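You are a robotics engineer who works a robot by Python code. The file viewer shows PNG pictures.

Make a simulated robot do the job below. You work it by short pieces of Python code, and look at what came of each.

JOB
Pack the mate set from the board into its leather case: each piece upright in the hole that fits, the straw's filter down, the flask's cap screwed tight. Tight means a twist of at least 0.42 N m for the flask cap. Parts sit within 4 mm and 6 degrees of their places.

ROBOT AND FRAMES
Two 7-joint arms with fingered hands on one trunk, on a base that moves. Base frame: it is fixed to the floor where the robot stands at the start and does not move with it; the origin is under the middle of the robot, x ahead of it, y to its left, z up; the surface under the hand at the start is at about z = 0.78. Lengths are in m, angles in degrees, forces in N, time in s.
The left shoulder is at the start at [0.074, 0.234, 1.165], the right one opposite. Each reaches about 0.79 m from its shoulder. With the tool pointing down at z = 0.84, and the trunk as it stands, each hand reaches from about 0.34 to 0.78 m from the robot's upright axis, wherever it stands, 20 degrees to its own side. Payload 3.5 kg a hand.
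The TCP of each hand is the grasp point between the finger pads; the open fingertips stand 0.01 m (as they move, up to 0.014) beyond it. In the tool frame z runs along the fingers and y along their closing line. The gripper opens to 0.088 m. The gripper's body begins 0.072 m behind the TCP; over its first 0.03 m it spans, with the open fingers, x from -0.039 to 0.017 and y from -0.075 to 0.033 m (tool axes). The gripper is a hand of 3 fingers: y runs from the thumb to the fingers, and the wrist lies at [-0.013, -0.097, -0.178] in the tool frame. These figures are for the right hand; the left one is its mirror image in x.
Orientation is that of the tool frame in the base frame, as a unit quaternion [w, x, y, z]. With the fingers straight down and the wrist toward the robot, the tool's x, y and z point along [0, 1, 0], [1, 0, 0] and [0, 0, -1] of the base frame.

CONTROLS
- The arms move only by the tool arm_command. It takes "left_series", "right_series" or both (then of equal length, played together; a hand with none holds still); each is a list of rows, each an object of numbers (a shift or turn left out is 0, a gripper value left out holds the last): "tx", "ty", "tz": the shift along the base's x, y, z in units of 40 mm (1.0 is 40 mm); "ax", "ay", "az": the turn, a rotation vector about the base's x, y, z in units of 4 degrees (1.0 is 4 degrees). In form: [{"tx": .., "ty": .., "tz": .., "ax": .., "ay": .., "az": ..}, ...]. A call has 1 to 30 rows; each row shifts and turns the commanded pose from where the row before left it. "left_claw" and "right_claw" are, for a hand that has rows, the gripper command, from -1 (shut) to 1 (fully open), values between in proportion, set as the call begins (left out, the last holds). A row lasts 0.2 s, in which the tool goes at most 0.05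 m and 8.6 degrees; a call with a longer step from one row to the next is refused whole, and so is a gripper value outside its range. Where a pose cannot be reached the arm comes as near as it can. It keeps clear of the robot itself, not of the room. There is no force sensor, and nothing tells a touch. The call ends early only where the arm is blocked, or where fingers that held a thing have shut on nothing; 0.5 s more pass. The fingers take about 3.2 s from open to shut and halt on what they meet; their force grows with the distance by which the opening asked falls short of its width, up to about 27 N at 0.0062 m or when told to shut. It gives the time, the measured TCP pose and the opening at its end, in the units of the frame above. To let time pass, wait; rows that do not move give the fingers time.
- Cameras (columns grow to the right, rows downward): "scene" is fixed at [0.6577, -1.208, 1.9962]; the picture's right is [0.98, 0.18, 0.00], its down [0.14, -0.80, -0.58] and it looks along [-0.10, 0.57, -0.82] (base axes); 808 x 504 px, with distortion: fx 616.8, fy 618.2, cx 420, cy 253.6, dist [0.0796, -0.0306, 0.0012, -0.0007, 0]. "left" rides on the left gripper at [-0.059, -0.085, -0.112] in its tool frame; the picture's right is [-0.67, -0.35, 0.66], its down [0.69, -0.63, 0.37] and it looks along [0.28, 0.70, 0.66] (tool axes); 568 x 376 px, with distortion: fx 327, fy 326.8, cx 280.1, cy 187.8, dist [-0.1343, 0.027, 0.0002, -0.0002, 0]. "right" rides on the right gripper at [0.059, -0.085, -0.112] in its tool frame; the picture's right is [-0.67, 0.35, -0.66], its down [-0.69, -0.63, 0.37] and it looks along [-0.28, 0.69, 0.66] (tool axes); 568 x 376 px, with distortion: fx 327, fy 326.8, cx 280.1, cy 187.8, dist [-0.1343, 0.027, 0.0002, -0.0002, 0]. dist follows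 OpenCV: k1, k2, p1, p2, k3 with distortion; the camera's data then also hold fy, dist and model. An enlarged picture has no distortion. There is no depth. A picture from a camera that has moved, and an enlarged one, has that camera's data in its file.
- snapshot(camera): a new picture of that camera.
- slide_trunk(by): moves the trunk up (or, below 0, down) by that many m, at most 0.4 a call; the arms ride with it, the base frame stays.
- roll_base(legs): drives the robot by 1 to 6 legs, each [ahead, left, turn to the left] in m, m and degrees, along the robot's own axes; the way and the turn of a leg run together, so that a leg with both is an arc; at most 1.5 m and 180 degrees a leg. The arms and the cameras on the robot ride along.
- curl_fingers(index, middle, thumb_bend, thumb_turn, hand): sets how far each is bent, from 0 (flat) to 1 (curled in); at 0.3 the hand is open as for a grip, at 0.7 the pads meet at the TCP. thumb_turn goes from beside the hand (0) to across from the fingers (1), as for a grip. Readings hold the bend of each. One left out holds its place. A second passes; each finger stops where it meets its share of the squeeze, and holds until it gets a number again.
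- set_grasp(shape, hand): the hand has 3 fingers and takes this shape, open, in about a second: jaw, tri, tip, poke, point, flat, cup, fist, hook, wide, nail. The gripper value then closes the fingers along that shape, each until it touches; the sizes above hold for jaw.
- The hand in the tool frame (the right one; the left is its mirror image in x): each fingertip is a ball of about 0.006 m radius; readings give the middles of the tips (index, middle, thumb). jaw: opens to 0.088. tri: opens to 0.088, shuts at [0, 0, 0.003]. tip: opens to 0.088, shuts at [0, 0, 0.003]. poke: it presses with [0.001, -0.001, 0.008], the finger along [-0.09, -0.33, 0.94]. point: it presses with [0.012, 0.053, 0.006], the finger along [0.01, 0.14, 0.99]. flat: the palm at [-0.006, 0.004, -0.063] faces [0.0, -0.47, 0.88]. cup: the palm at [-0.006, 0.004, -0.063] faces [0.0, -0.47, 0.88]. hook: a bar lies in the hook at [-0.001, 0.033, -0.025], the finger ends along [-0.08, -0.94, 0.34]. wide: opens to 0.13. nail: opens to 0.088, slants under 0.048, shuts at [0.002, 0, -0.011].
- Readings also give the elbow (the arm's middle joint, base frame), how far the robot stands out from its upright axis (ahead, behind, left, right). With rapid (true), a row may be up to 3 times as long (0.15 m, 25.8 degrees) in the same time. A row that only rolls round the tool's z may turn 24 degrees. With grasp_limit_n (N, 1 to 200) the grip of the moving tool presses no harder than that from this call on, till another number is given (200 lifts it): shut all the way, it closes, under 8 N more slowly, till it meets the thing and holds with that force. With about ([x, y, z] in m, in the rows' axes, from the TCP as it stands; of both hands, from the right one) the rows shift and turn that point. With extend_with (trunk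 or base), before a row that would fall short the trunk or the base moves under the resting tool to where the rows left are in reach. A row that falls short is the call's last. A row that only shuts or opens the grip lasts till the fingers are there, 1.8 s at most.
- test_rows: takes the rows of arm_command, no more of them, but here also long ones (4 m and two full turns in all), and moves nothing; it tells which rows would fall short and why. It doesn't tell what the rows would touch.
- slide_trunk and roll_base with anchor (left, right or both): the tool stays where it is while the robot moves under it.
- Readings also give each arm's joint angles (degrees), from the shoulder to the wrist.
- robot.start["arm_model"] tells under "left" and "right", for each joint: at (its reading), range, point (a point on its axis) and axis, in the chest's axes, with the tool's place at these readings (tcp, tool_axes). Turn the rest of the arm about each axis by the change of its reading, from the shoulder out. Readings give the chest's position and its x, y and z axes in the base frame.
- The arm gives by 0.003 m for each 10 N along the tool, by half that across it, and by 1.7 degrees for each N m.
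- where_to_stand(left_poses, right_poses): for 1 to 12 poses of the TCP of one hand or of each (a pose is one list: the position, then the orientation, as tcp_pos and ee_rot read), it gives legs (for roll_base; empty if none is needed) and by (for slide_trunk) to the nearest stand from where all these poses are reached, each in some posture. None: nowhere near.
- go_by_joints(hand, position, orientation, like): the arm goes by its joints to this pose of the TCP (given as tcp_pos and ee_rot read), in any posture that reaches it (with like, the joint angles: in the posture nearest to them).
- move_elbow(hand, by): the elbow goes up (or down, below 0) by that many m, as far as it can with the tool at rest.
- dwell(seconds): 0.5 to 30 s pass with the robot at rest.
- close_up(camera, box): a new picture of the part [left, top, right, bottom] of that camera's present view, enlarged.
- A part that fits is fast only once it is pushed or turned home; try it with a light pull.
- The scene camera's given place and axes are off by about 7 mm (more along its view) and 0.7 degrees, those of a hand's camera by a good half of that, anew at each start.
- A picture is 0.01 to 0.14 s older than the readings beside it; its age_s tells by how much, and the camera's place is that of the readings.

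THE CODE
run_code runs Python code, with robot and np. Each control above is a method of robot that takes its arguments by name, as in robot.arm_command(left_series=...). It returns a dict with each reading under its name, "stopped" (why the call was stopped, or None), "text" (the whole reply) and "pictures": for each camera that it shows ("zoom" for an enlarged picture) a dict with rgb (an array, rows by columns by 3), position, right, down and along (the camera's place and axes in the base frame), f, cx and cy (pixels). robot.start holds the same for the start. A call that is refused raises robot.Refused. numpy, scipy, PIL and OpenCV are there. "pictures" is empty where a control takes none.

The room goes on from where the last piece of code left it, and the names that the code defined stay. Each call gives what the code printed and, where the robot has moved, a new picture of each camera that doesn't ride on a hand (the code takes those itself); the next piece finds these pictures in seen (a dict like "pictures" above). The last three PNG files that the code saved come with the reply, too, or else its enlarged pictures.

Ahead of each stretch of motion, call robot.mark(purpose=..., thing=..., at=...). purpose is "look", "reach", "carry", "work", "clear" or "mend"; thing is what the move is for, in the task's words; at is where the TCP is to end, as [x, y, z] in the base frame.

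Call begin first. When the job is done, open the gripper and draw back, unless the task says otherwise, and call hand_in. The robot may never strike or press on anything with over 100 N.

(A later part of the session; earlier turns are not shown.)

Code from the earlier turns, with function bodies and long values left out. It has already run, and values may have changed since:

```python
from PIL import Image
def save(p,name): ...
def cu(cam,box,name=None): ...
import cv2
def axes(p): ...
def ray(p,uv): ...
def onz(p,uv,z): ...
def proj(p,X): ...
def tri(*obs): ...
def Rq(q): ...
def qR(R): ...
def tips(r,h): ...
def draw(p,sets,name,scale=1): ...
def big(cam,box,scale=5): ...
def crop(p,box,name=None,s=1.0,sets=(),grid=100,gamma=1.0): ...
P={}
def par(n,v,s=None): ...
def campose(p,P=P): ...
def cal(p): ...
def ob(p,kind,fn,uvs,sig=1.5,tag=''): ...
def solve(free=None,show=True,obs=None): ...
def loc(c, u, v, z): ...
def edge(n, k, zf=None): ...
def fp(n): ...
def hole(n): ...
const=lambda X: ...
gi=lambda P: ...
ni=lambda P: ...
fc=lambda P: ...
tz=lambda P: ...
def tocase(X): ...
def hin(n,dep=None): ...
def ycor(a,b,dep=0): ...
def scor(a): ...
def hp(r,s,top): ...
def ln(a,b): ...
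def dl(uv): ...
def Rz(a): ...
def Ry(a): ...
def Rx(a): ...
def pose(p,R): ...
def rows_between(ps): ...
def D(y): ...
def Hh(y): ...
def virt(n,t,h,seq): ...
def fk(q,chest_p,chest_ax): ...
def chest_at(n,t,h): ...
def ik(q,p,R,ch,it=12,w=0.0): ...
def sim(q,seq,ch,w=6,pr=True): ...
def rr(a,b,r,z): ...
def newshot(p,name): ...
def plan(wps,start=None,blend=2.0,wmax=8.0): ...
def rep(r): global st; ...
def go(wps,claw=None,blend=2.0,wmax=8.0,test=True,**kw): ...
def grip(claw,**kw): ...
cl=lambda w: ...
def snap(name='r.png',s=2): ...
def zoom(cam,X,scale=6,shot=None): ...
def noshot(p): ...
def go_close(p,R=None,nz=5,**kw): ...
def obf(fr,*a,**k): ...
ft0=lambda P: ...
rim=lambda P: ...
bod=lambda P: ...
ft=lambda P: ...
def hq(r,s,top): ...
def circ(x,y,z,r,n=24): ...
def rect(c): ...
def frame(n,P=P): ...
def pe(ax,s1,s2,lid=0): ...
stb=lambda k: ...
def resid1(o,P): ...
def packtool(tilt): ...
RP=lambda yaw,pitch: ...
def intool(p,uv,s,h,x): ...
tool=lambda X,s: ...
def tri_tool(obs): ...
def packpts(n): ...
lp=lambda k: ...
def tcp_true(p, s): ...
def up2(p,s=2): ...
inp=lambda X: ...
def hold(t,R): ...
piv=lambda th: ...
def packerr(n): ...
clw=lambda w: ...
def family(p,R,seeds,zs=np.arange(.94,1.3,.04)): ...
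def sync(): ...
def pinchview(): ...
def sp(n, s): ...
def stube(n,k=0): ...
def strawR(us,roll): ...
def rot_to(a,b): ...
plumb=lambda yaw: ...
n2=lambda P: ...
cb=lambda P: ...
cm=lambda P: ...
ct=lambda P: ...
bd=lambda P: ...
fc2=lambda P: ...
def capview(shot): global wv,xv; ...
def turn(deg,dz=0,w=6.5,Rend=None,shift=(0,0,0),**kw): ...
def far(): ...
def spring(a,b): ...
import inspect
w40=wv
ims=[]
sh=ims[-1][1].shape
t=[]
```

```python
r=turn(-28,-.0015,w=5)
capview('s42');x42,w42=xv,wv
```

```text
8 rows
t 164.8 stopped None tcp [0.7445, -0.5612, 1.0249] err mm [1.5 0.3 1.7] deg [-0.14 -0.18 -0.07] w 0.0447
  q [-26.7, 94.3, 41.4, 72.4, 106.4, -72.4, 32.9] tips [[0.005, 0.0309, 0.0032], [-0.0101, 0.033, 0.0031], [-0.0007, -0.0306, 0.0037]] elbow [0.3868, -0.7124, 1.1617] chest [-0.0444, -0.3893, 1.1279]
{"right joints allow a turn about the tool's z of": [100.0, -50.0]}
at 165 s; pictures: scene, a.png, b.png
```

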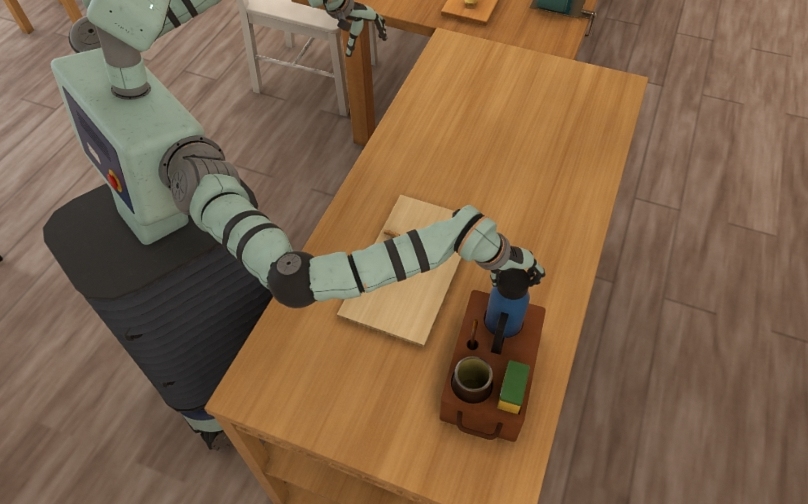

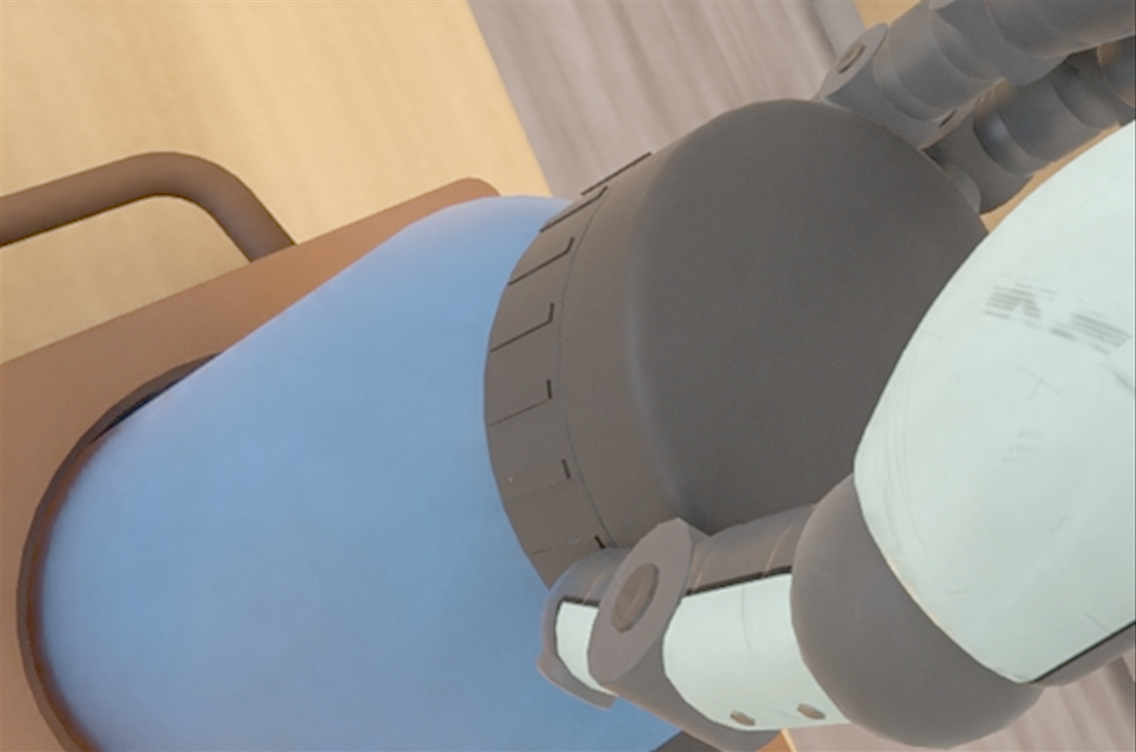

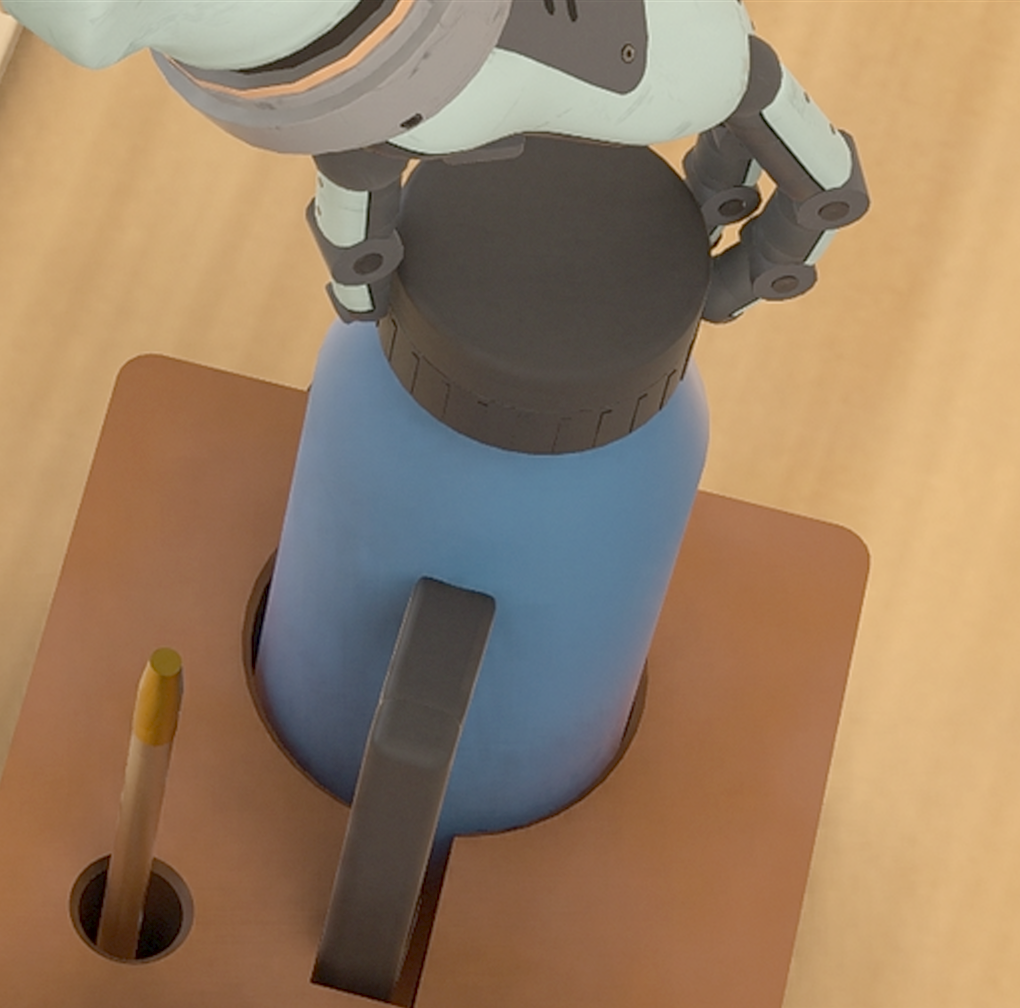

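```python
r=turn(-12,-.0005,w=3)
capview('s43');x43,w43=xv,wv
```

```text
6 rows
t 166.2 stopped None tcp [0.745, -0.5611, 1.0248] err mm [1.4 0.5 2.1] deg [ 0.33 -0.15 -0.13] w 0.0444
  q [-30.2, 96.1, 42.4, 75.3, 100.1, -73.9, 50.9] tips [[0.005, 0.0309, 0.0032], [-0.0101, 0.033, 0.0031], [-0.0007, -0.0306, 0.0037]] elbow [0.3873, -0.7093, 1.1728] chest [-0.0443, -0.3891, 1.1279]
{"right joints allow a turn about the tool's z of": [90.0, -60.0]}
at 166 s; pictures: scene, a.png, b.png
```

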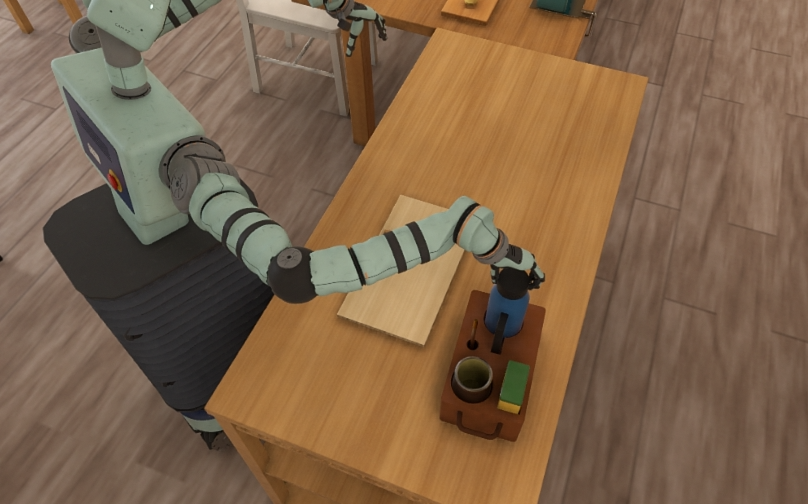

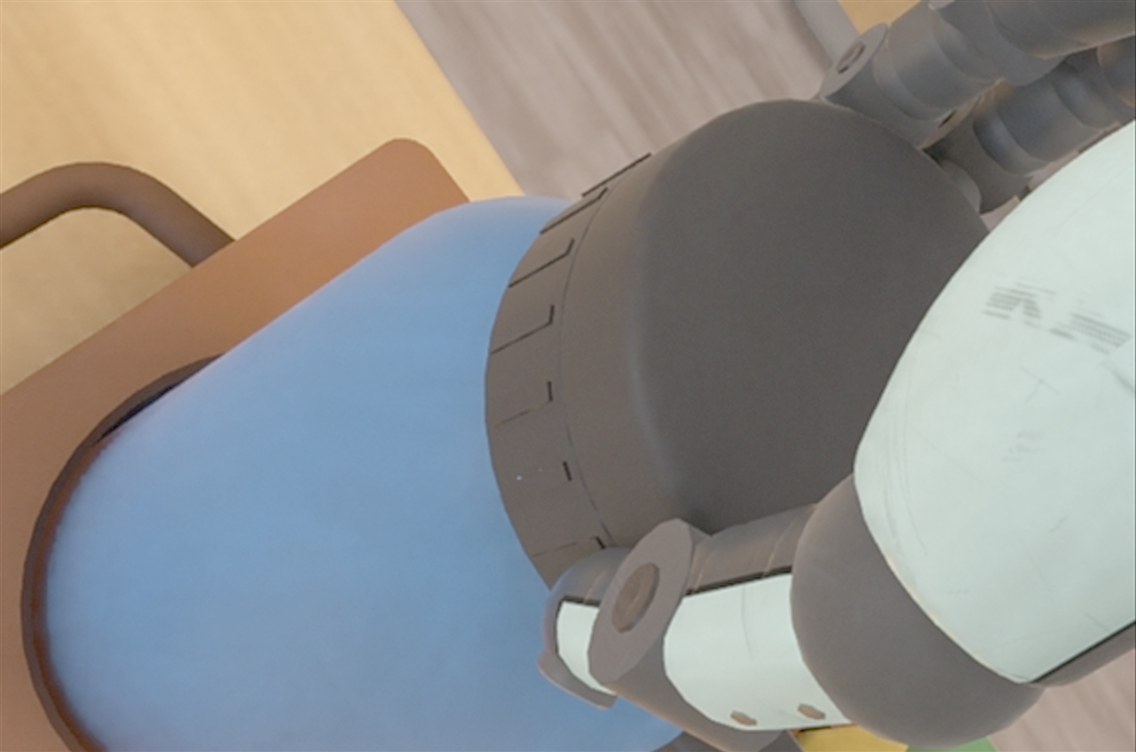

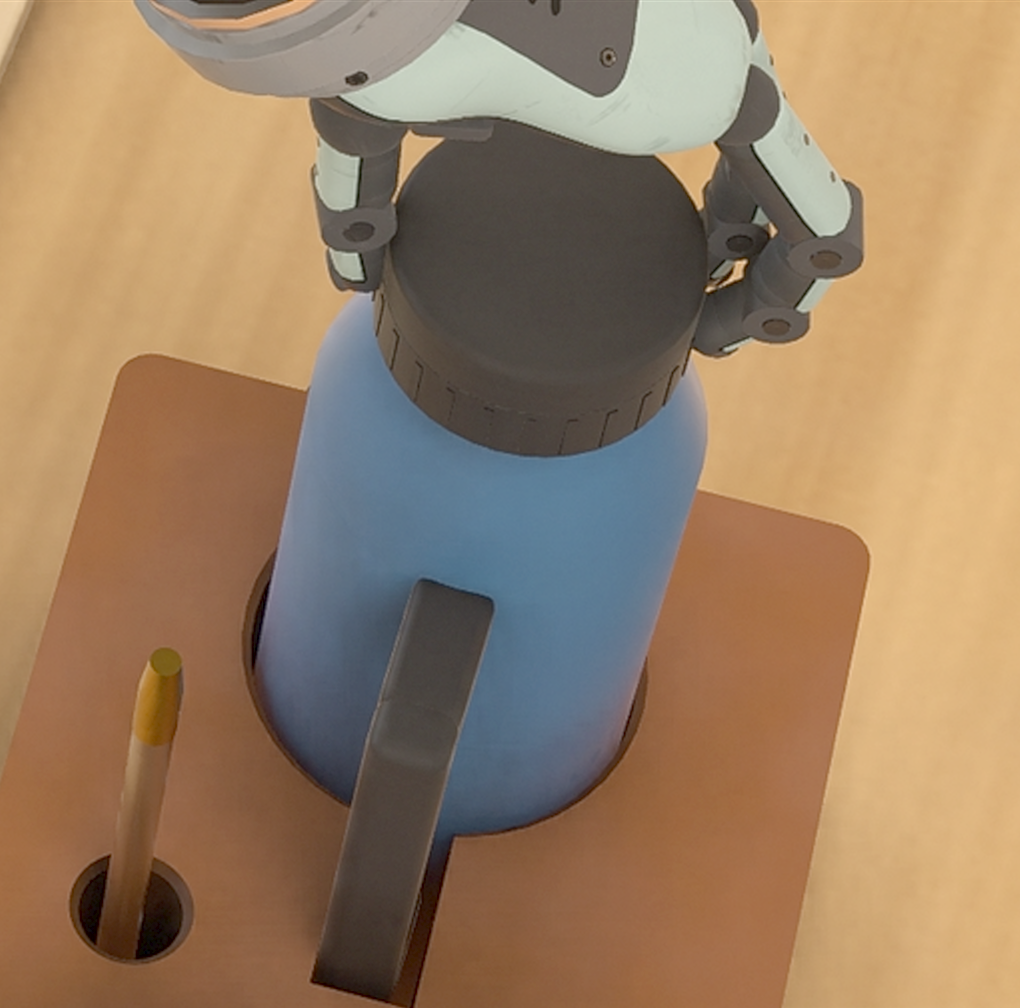

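```python
r=turn(-22,-.0005,w=4)
capview('s44');x44,w44=xv,wv
```

```text
7 rows
t 167.9 stopped None tcp [0.7461, -0.562, 1.025] err mm [1.7 0.  2.8] deg [-0.05 -0.32 -0.09] w 0.0442
  q [-34.1, 102.6, 39.8, 76.3, 95.9, -80.9, 81.7] tips [[0.005, 0.0309, 0.0032], [-0.0091, 0.0329, 0.0032], [0.0017, -0.0319, 0.0036]] elbow [0.3969, -0.6916, 1.1971] chest [-0.0446, -0.3889, 1.1279]
{"right joints allow a turn about the tool's z of": [60.0, -90.0]}
at 168 s; pictures: scene, a.png, b.png
```

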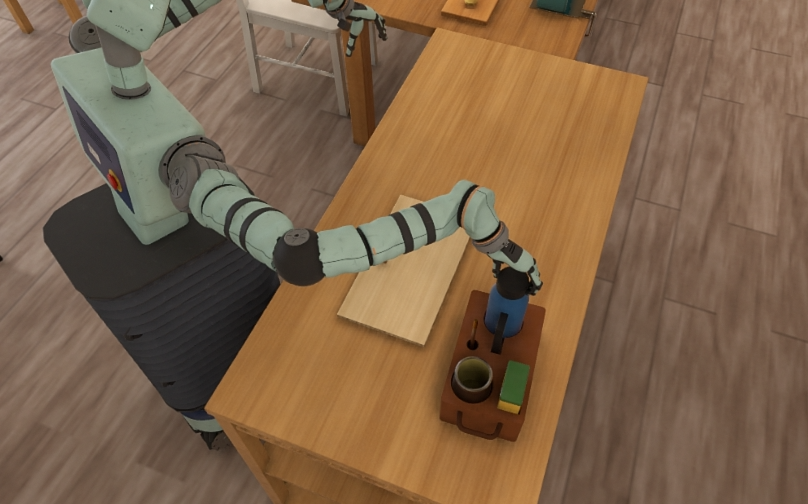

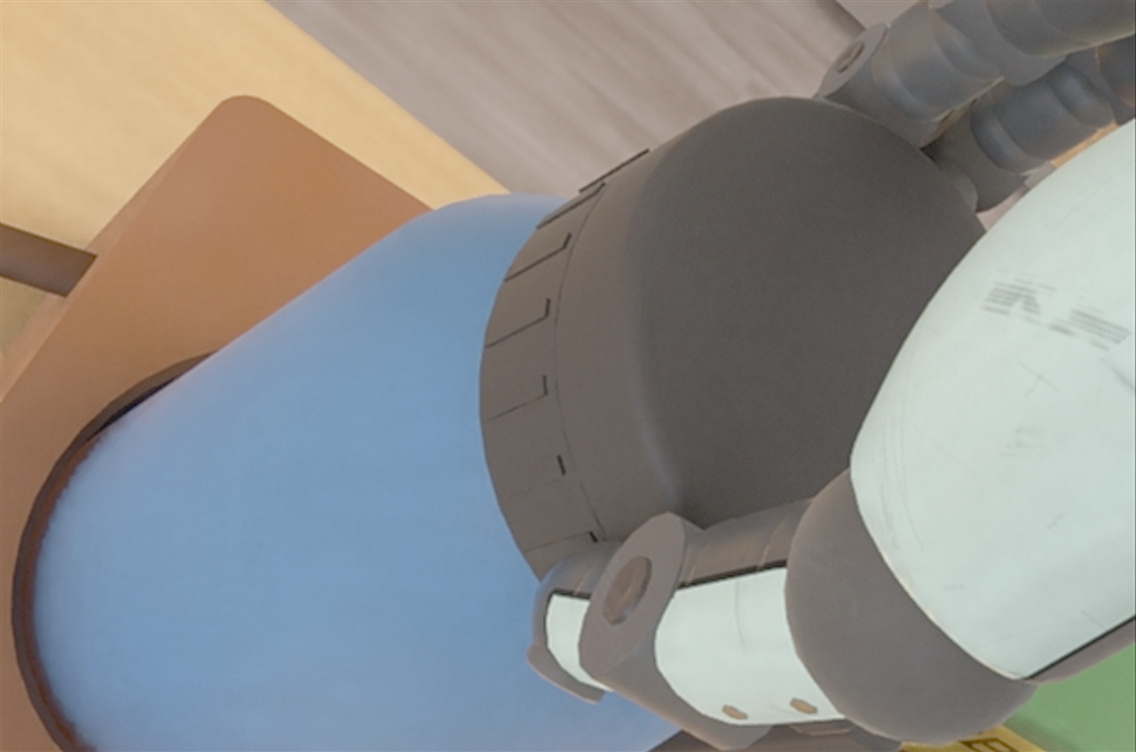

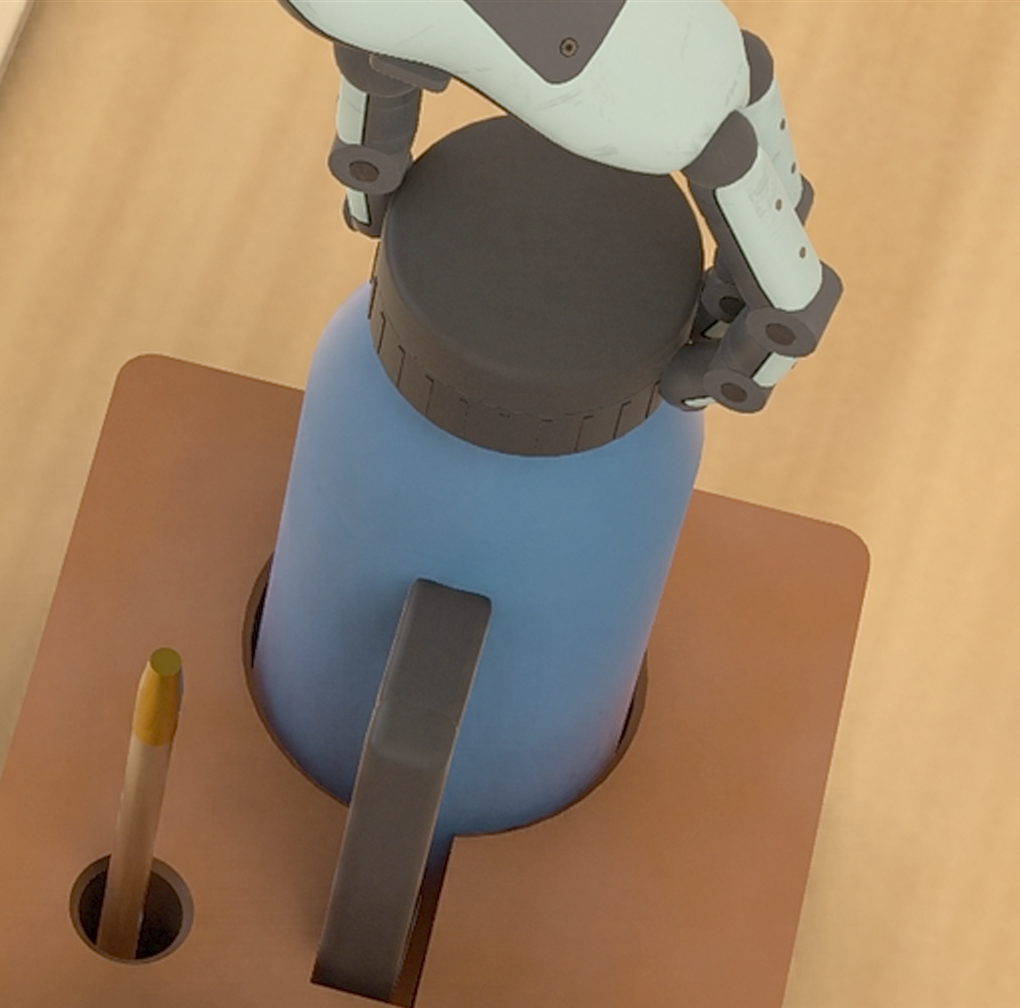

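```python
r=turn(-26,0,w=4.5)
capview('s45');x45,w45=xv,wv
```

```text
8 rows
t 169.9 stopped None tcp [0.7456, -0.563, 1.0244] err mm [ 0.5 -0.   2.2] deg [ 0.14 -0.32 -0.23] w 0.0442
  q [-38.7, 115.3, 32.0, 69.7, 106.3, -89.0, 110.8] tips [[0.005, 0.0309, 0.0032], [-0.0091, 0.0329, 0.0032], [-0.0002, -0.0306, 0.003]] elbow [0.412, -0.6431, 1.2342] chest [-0.0445, -0.3889, 1.1279]
{"right joints allow a turn about the tool's z of": [40.0, -110.0]}
at 170 s; pictures: scene, a.png, b.png
```

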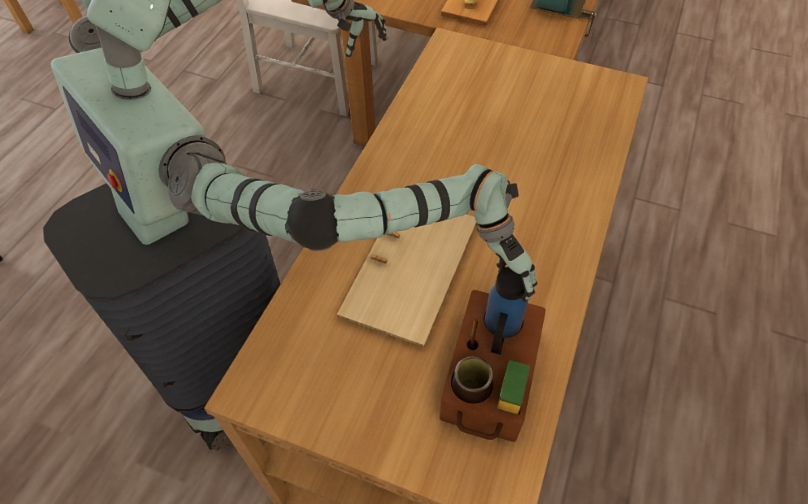

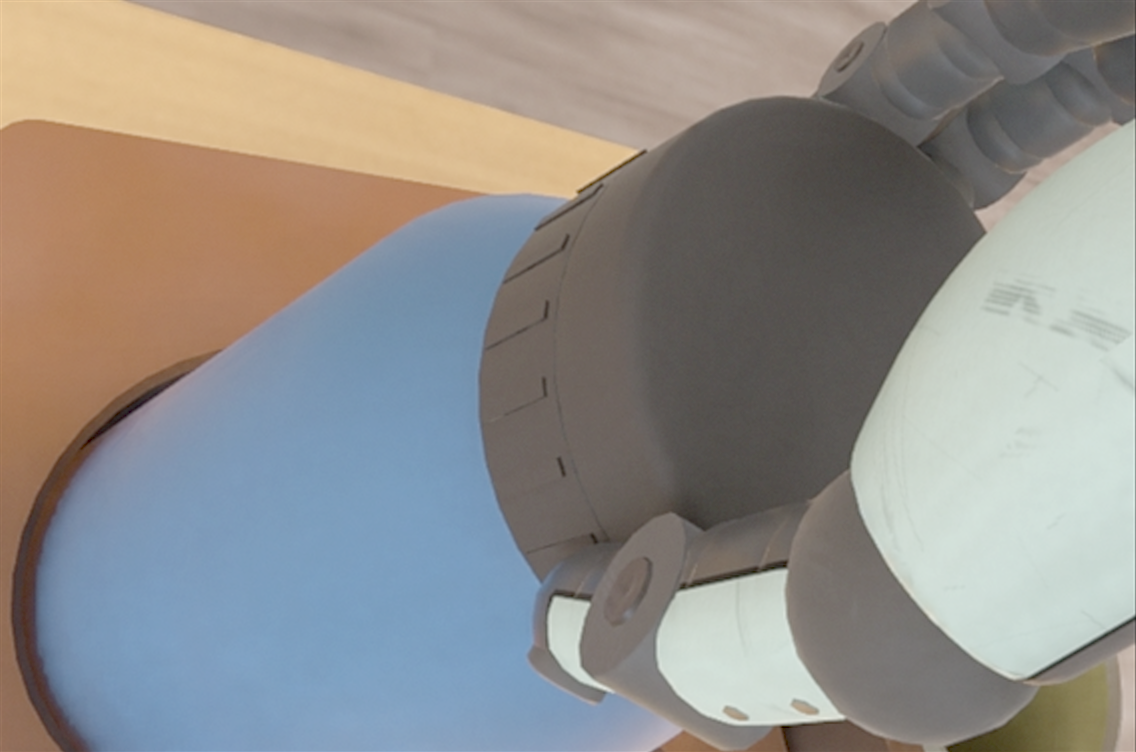

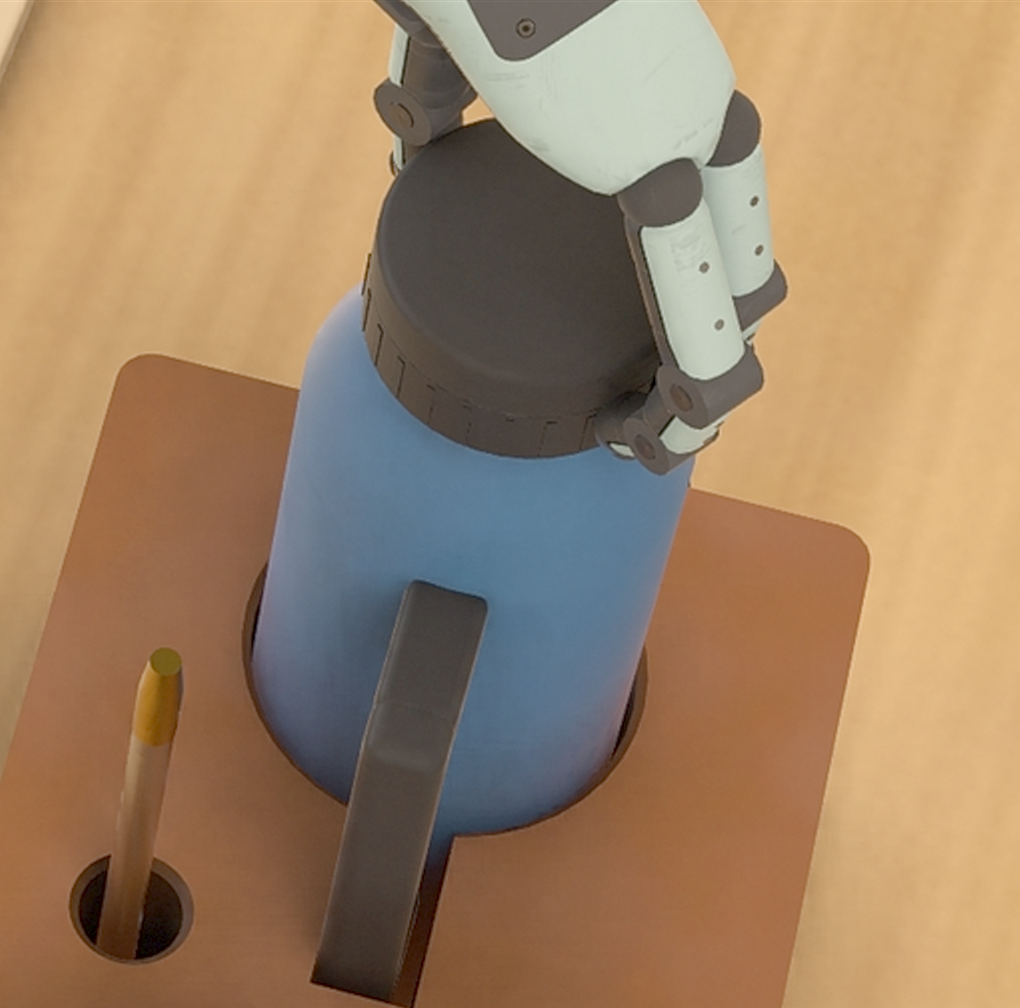

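```python
r=turn(-28,-.0002,w=4.5,shift=(.001,.0005,0))
capview('s46');x46,w46=xv,wv
```

```text
8 rows
t 171.8 stopped None tcp [0.7474, -0.5627, 1.0244] err mm [1.  1.  2.4] deg [0.09 0.13 0.11] w 0.0441
  q [-56.8, 131.7, 31.2, 49.6, 131.3, -98.1, 129.2] tips [[0.005, 0.0309, 0.0032], [-0.0091, 0.0329, 0.0032], [-0.0002, -0.0306, 0.003]] elbow [0.4296, -0.565, 1.2443] chest [-0.0448, -0.3888, 1.1294]
{"right joints allow a turn about the tool's z of": [10.0, -140.0]}
at 172 s; pictures: scene, a.png, b.png
```

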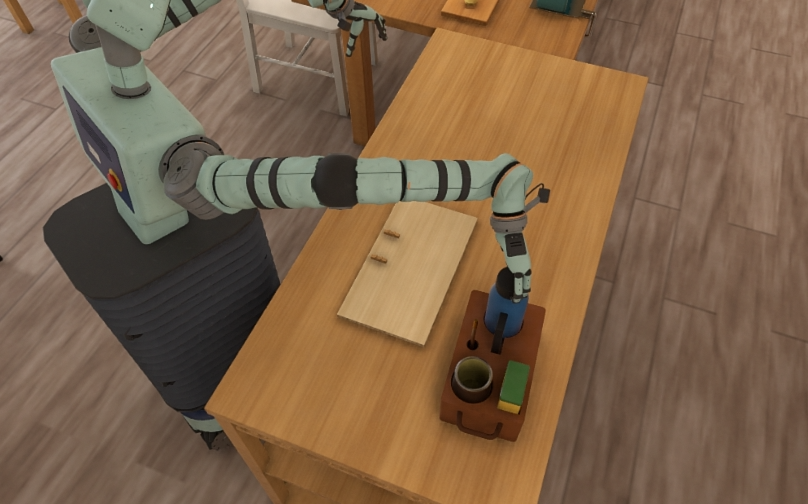

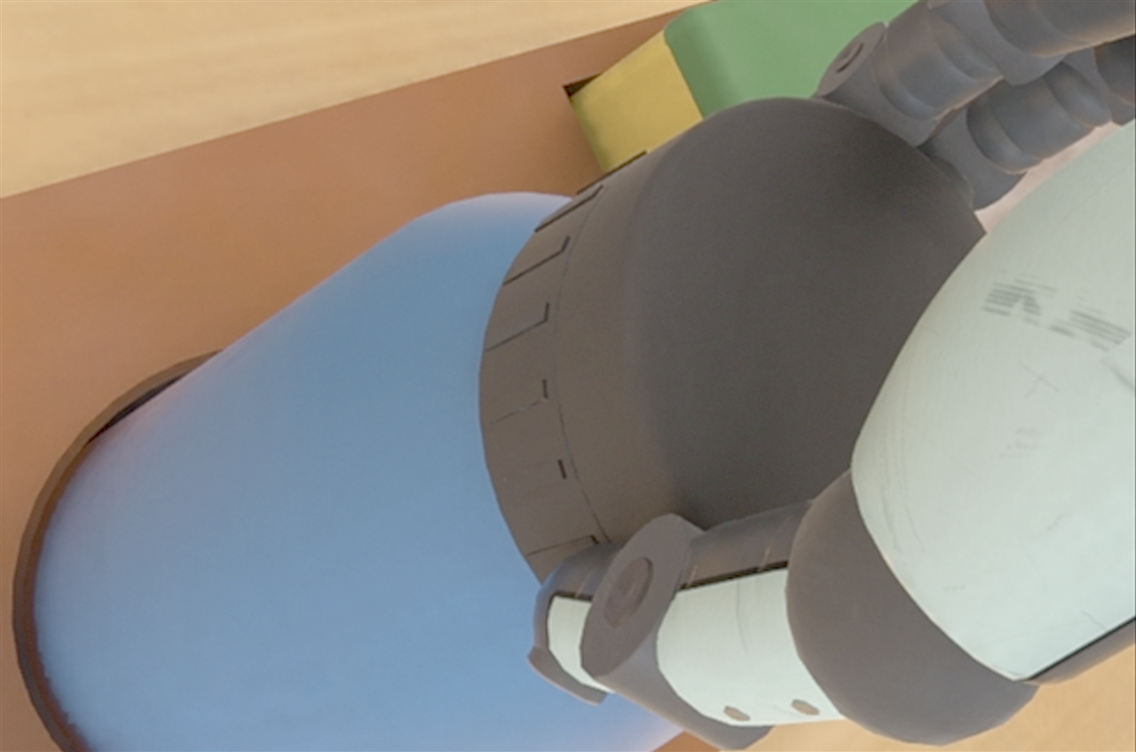

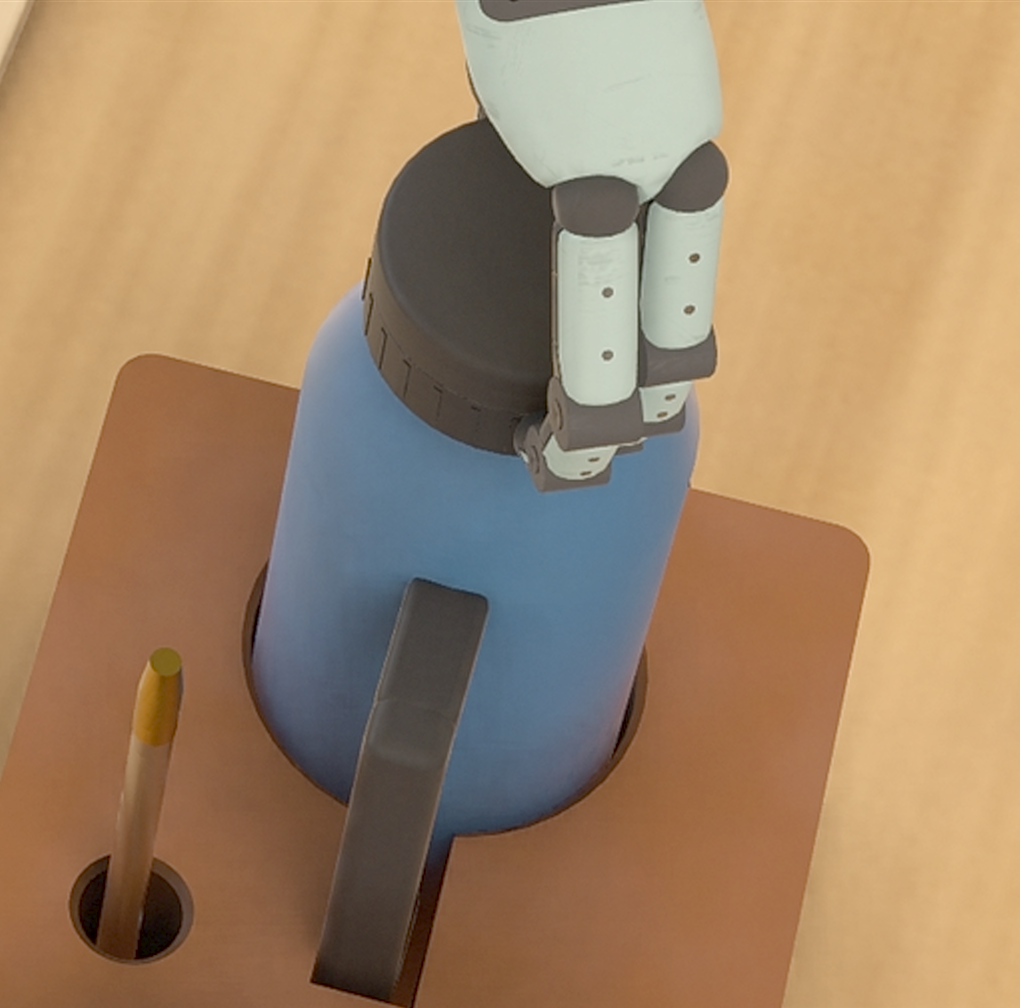

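```python
fa=far()
robot.mark(purpose='work',thing='flask cap',at=[0.742,-0.5616,1.024])
grip(cl(.074))
fb=far()
try: spring(fa,fb)
except Exception as e: print(e)
capview('s47');x47,w47=xv,wv
turn(116,.0015,w=8,shift=(-.0005,0,0))
grip(-1)
capview('s48');x48,w48=xv,wv
Image.fromarray(np.hstack([np.asarray(p['rgb'])[80:640,280:740] for p in (w40,w47)]).astype('uint8')).resize((1840,1120),Image.LANCZOS).save('c.png')
```

```text
t 173.3 stopped None tcp [0.7478, -0.5636, 1.0228] err mm [1.4 0.1 0.8] deg [0.09 0.13 0.11] w 0.0768
  q [-56.7, 131.7, 31.0, 49.8, 131.3, -98.1, 129.4] tips [[0.0049, 0.0439, 0.0032], [-0.0083, 0.0445, 0.0035], [0.0006, -0.0446, 0.0034]] elbow [0.4296, -0.565, 1.2443] chest [-0.0439, -0.3888, 1.1293]
{"right joints allow a turn about the tool's z of": [10.0, -140.0]}
hand yaw change deg [-0.194  0.127  1.199] 80
17 rows
t 177.2 stopped None tcp [0.7442, -0.5619, 1.0252] err mm [ 1.9 -0.8  1.7] deg [ 0.06 -0.15  0.08] w 0.0743
  q [-10.2, 94.8, 27.6, 57.7, 130.6, -79.5, -7.9] tips [[0.0048, 0.0435, 0.0033], [-0.0094, 0.0436, 0.0041], [-0.0002, -0.0444, 0.0017]] elbow [0.3995, -0.6926, 1.1552] chest [-0.0442, -0.3902, 1.1292]
{"right joints allow a turn about the tool's z of": [130.0, -20.0]}
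t 179.1 stopped None tcp [0.7452, -0.5605, 1.0238] err mm [2.9 0.6 0.3] deg [-0.    0.   -0.03] w 0.0442
  q [-10.5, 94.7, 27.8, 58.1, 130.4, -79.3, -7.6] tips [[0.005, 0.0316, 0.0022], [-0.0102, 0.0323, 0.0033], [0.0004, -0.0312, 0.0034]] elbow [0.3995, -0.6926, 1.1552] chest [-0.0442, -0.3903, 1.1292]
{"right joints allow a turn about the tool's z of": [130.0, -20.0]}
at 179 s; pictures: scene, a.png, b.png, c.png
```

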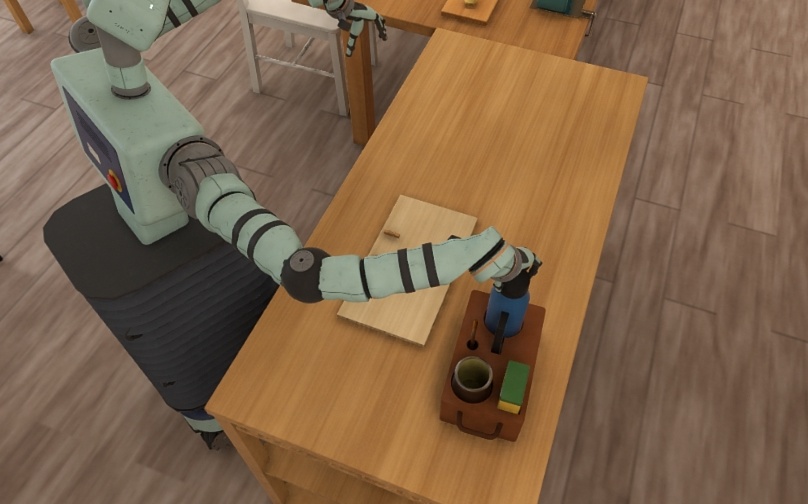

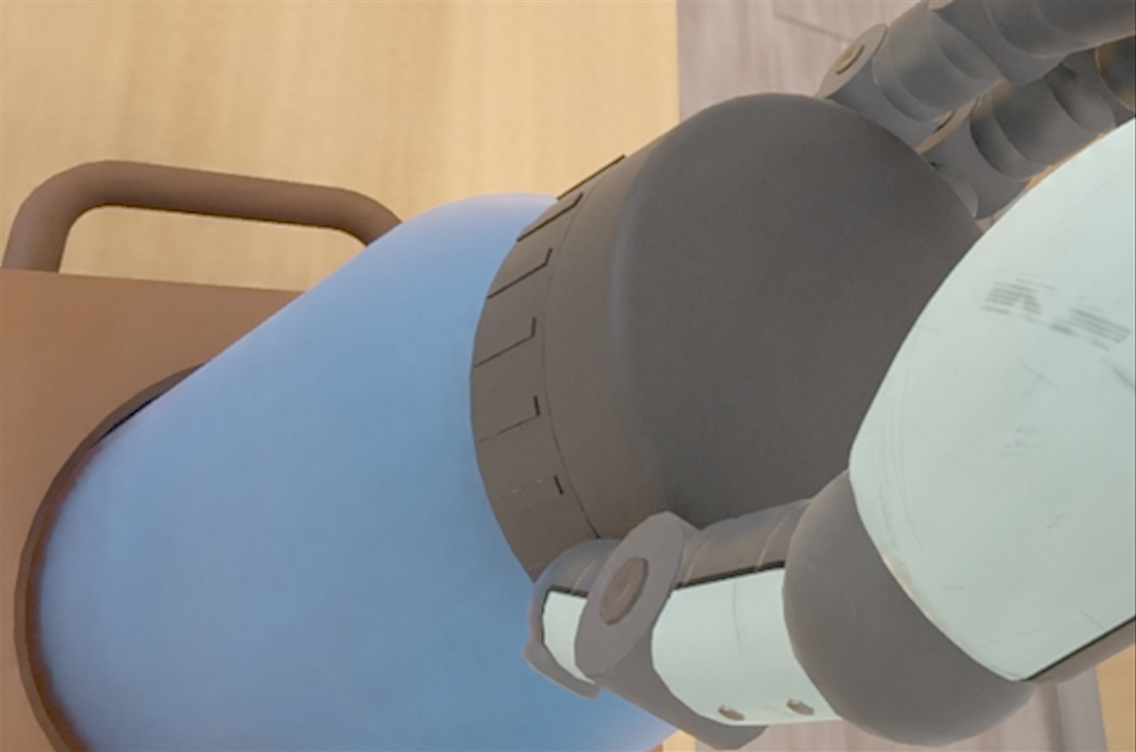

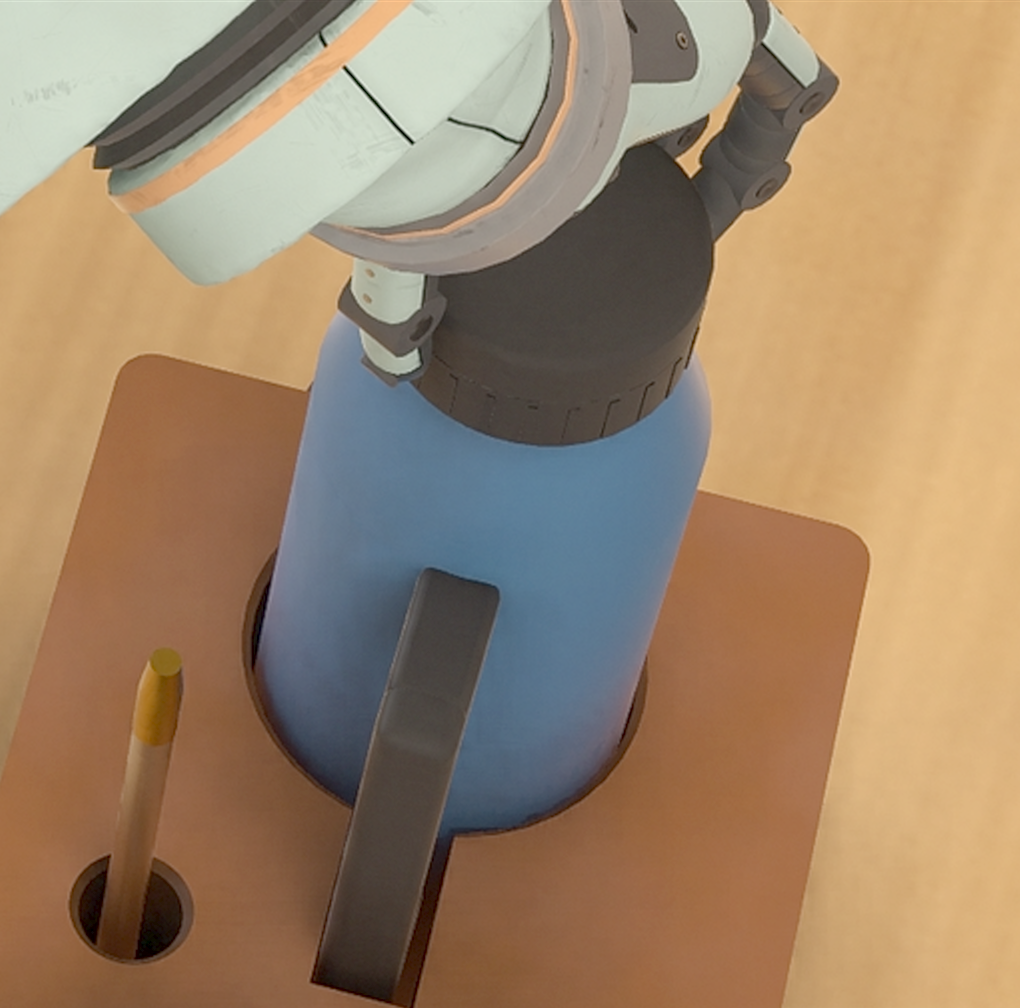

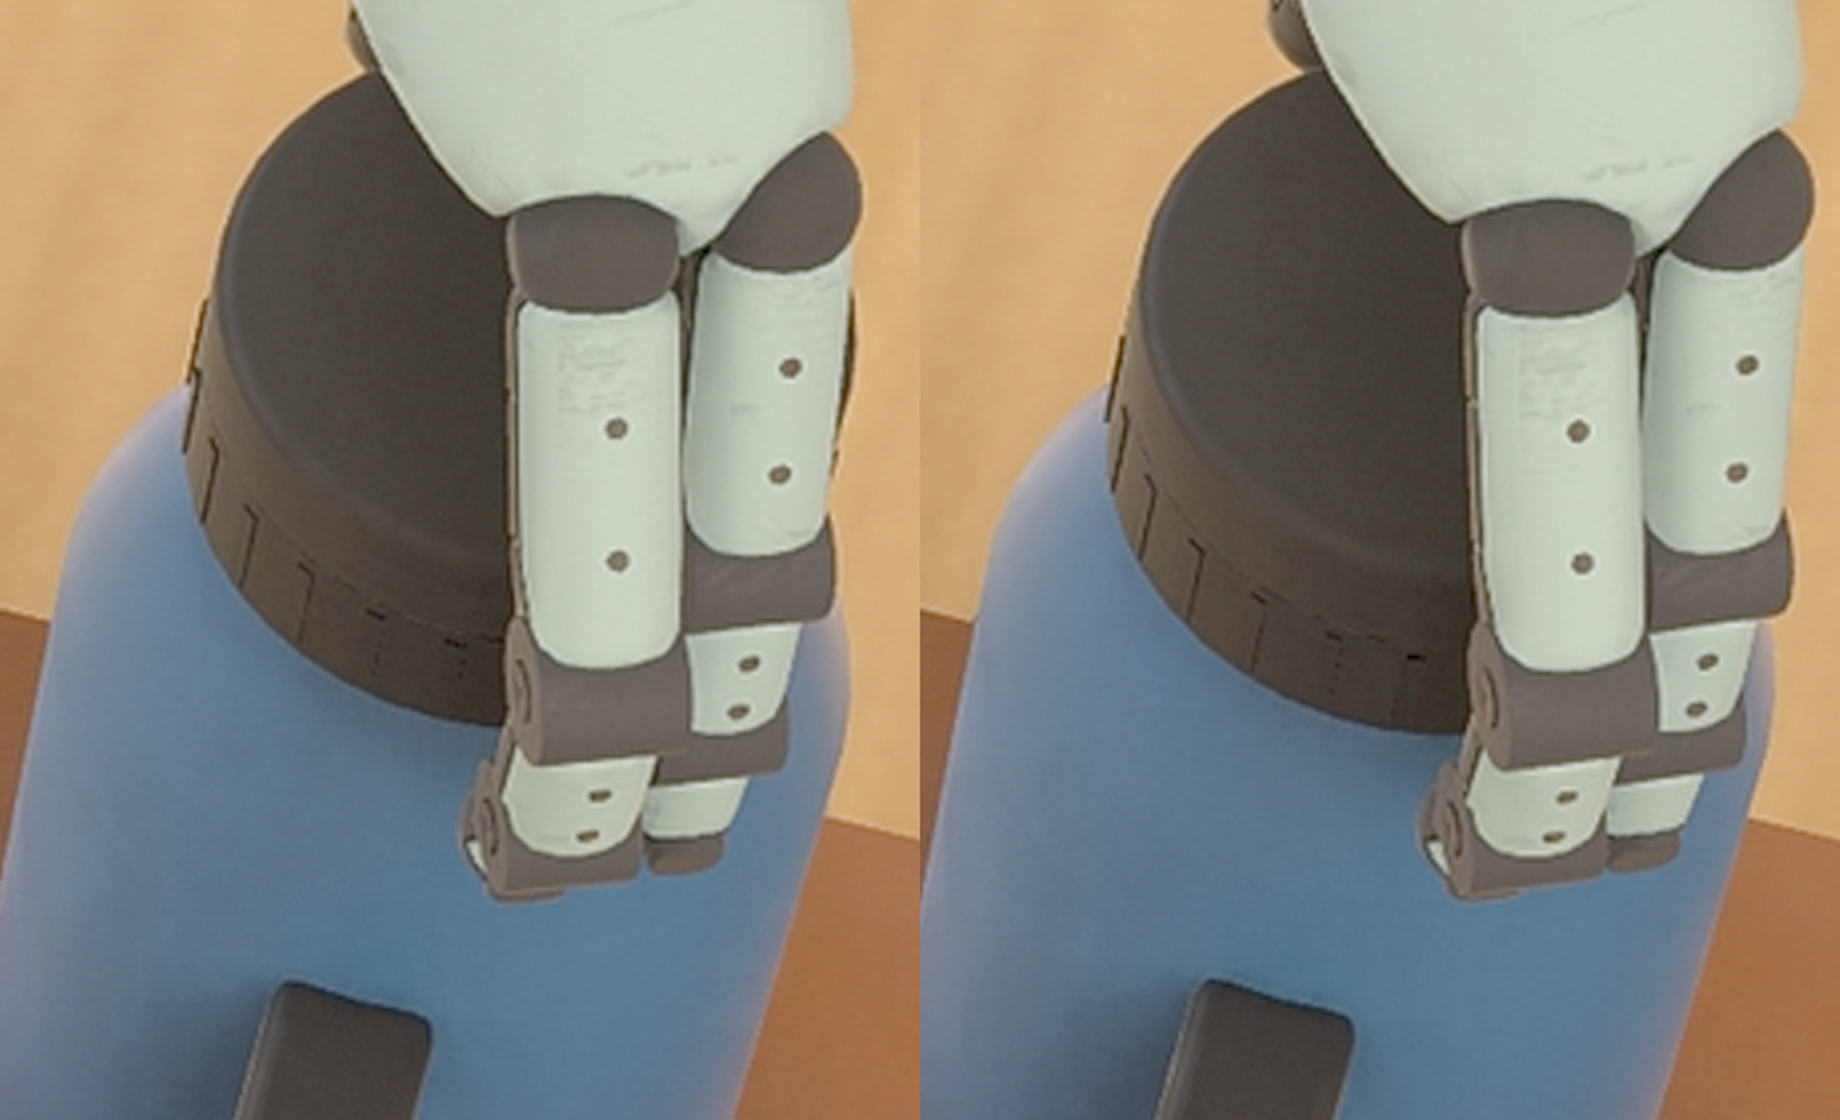

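```python
r=turn(-37,-.002,w=5)
capview('s49');x49,w49=xv,wv
```

```text
9 rows
t 181.2 stopped None tcp [0.7454, -0.5607, 1.0239] err mm [1.5 0.3 2.4] deg [ 0.1  -0.24 -0.13] w 0.0439
  q [-31.1, 96.3, 42.2, 74.5, 101.8, -71.6, 46.1] tips [[0.005, 0.0316, 0.0022], [-0.0102, 0.0323, 0.0033], [0.0002, -0.0309, 0.0021]] elbow [0.3869, -0.7084, 1.1707] chest [-0.0442, -0.3891, 1.1309]
{"right joints allow a turn about the tool's z of": [90.0, -60.0]}
at 181 s; pictures: scene, a.png, b.png
```

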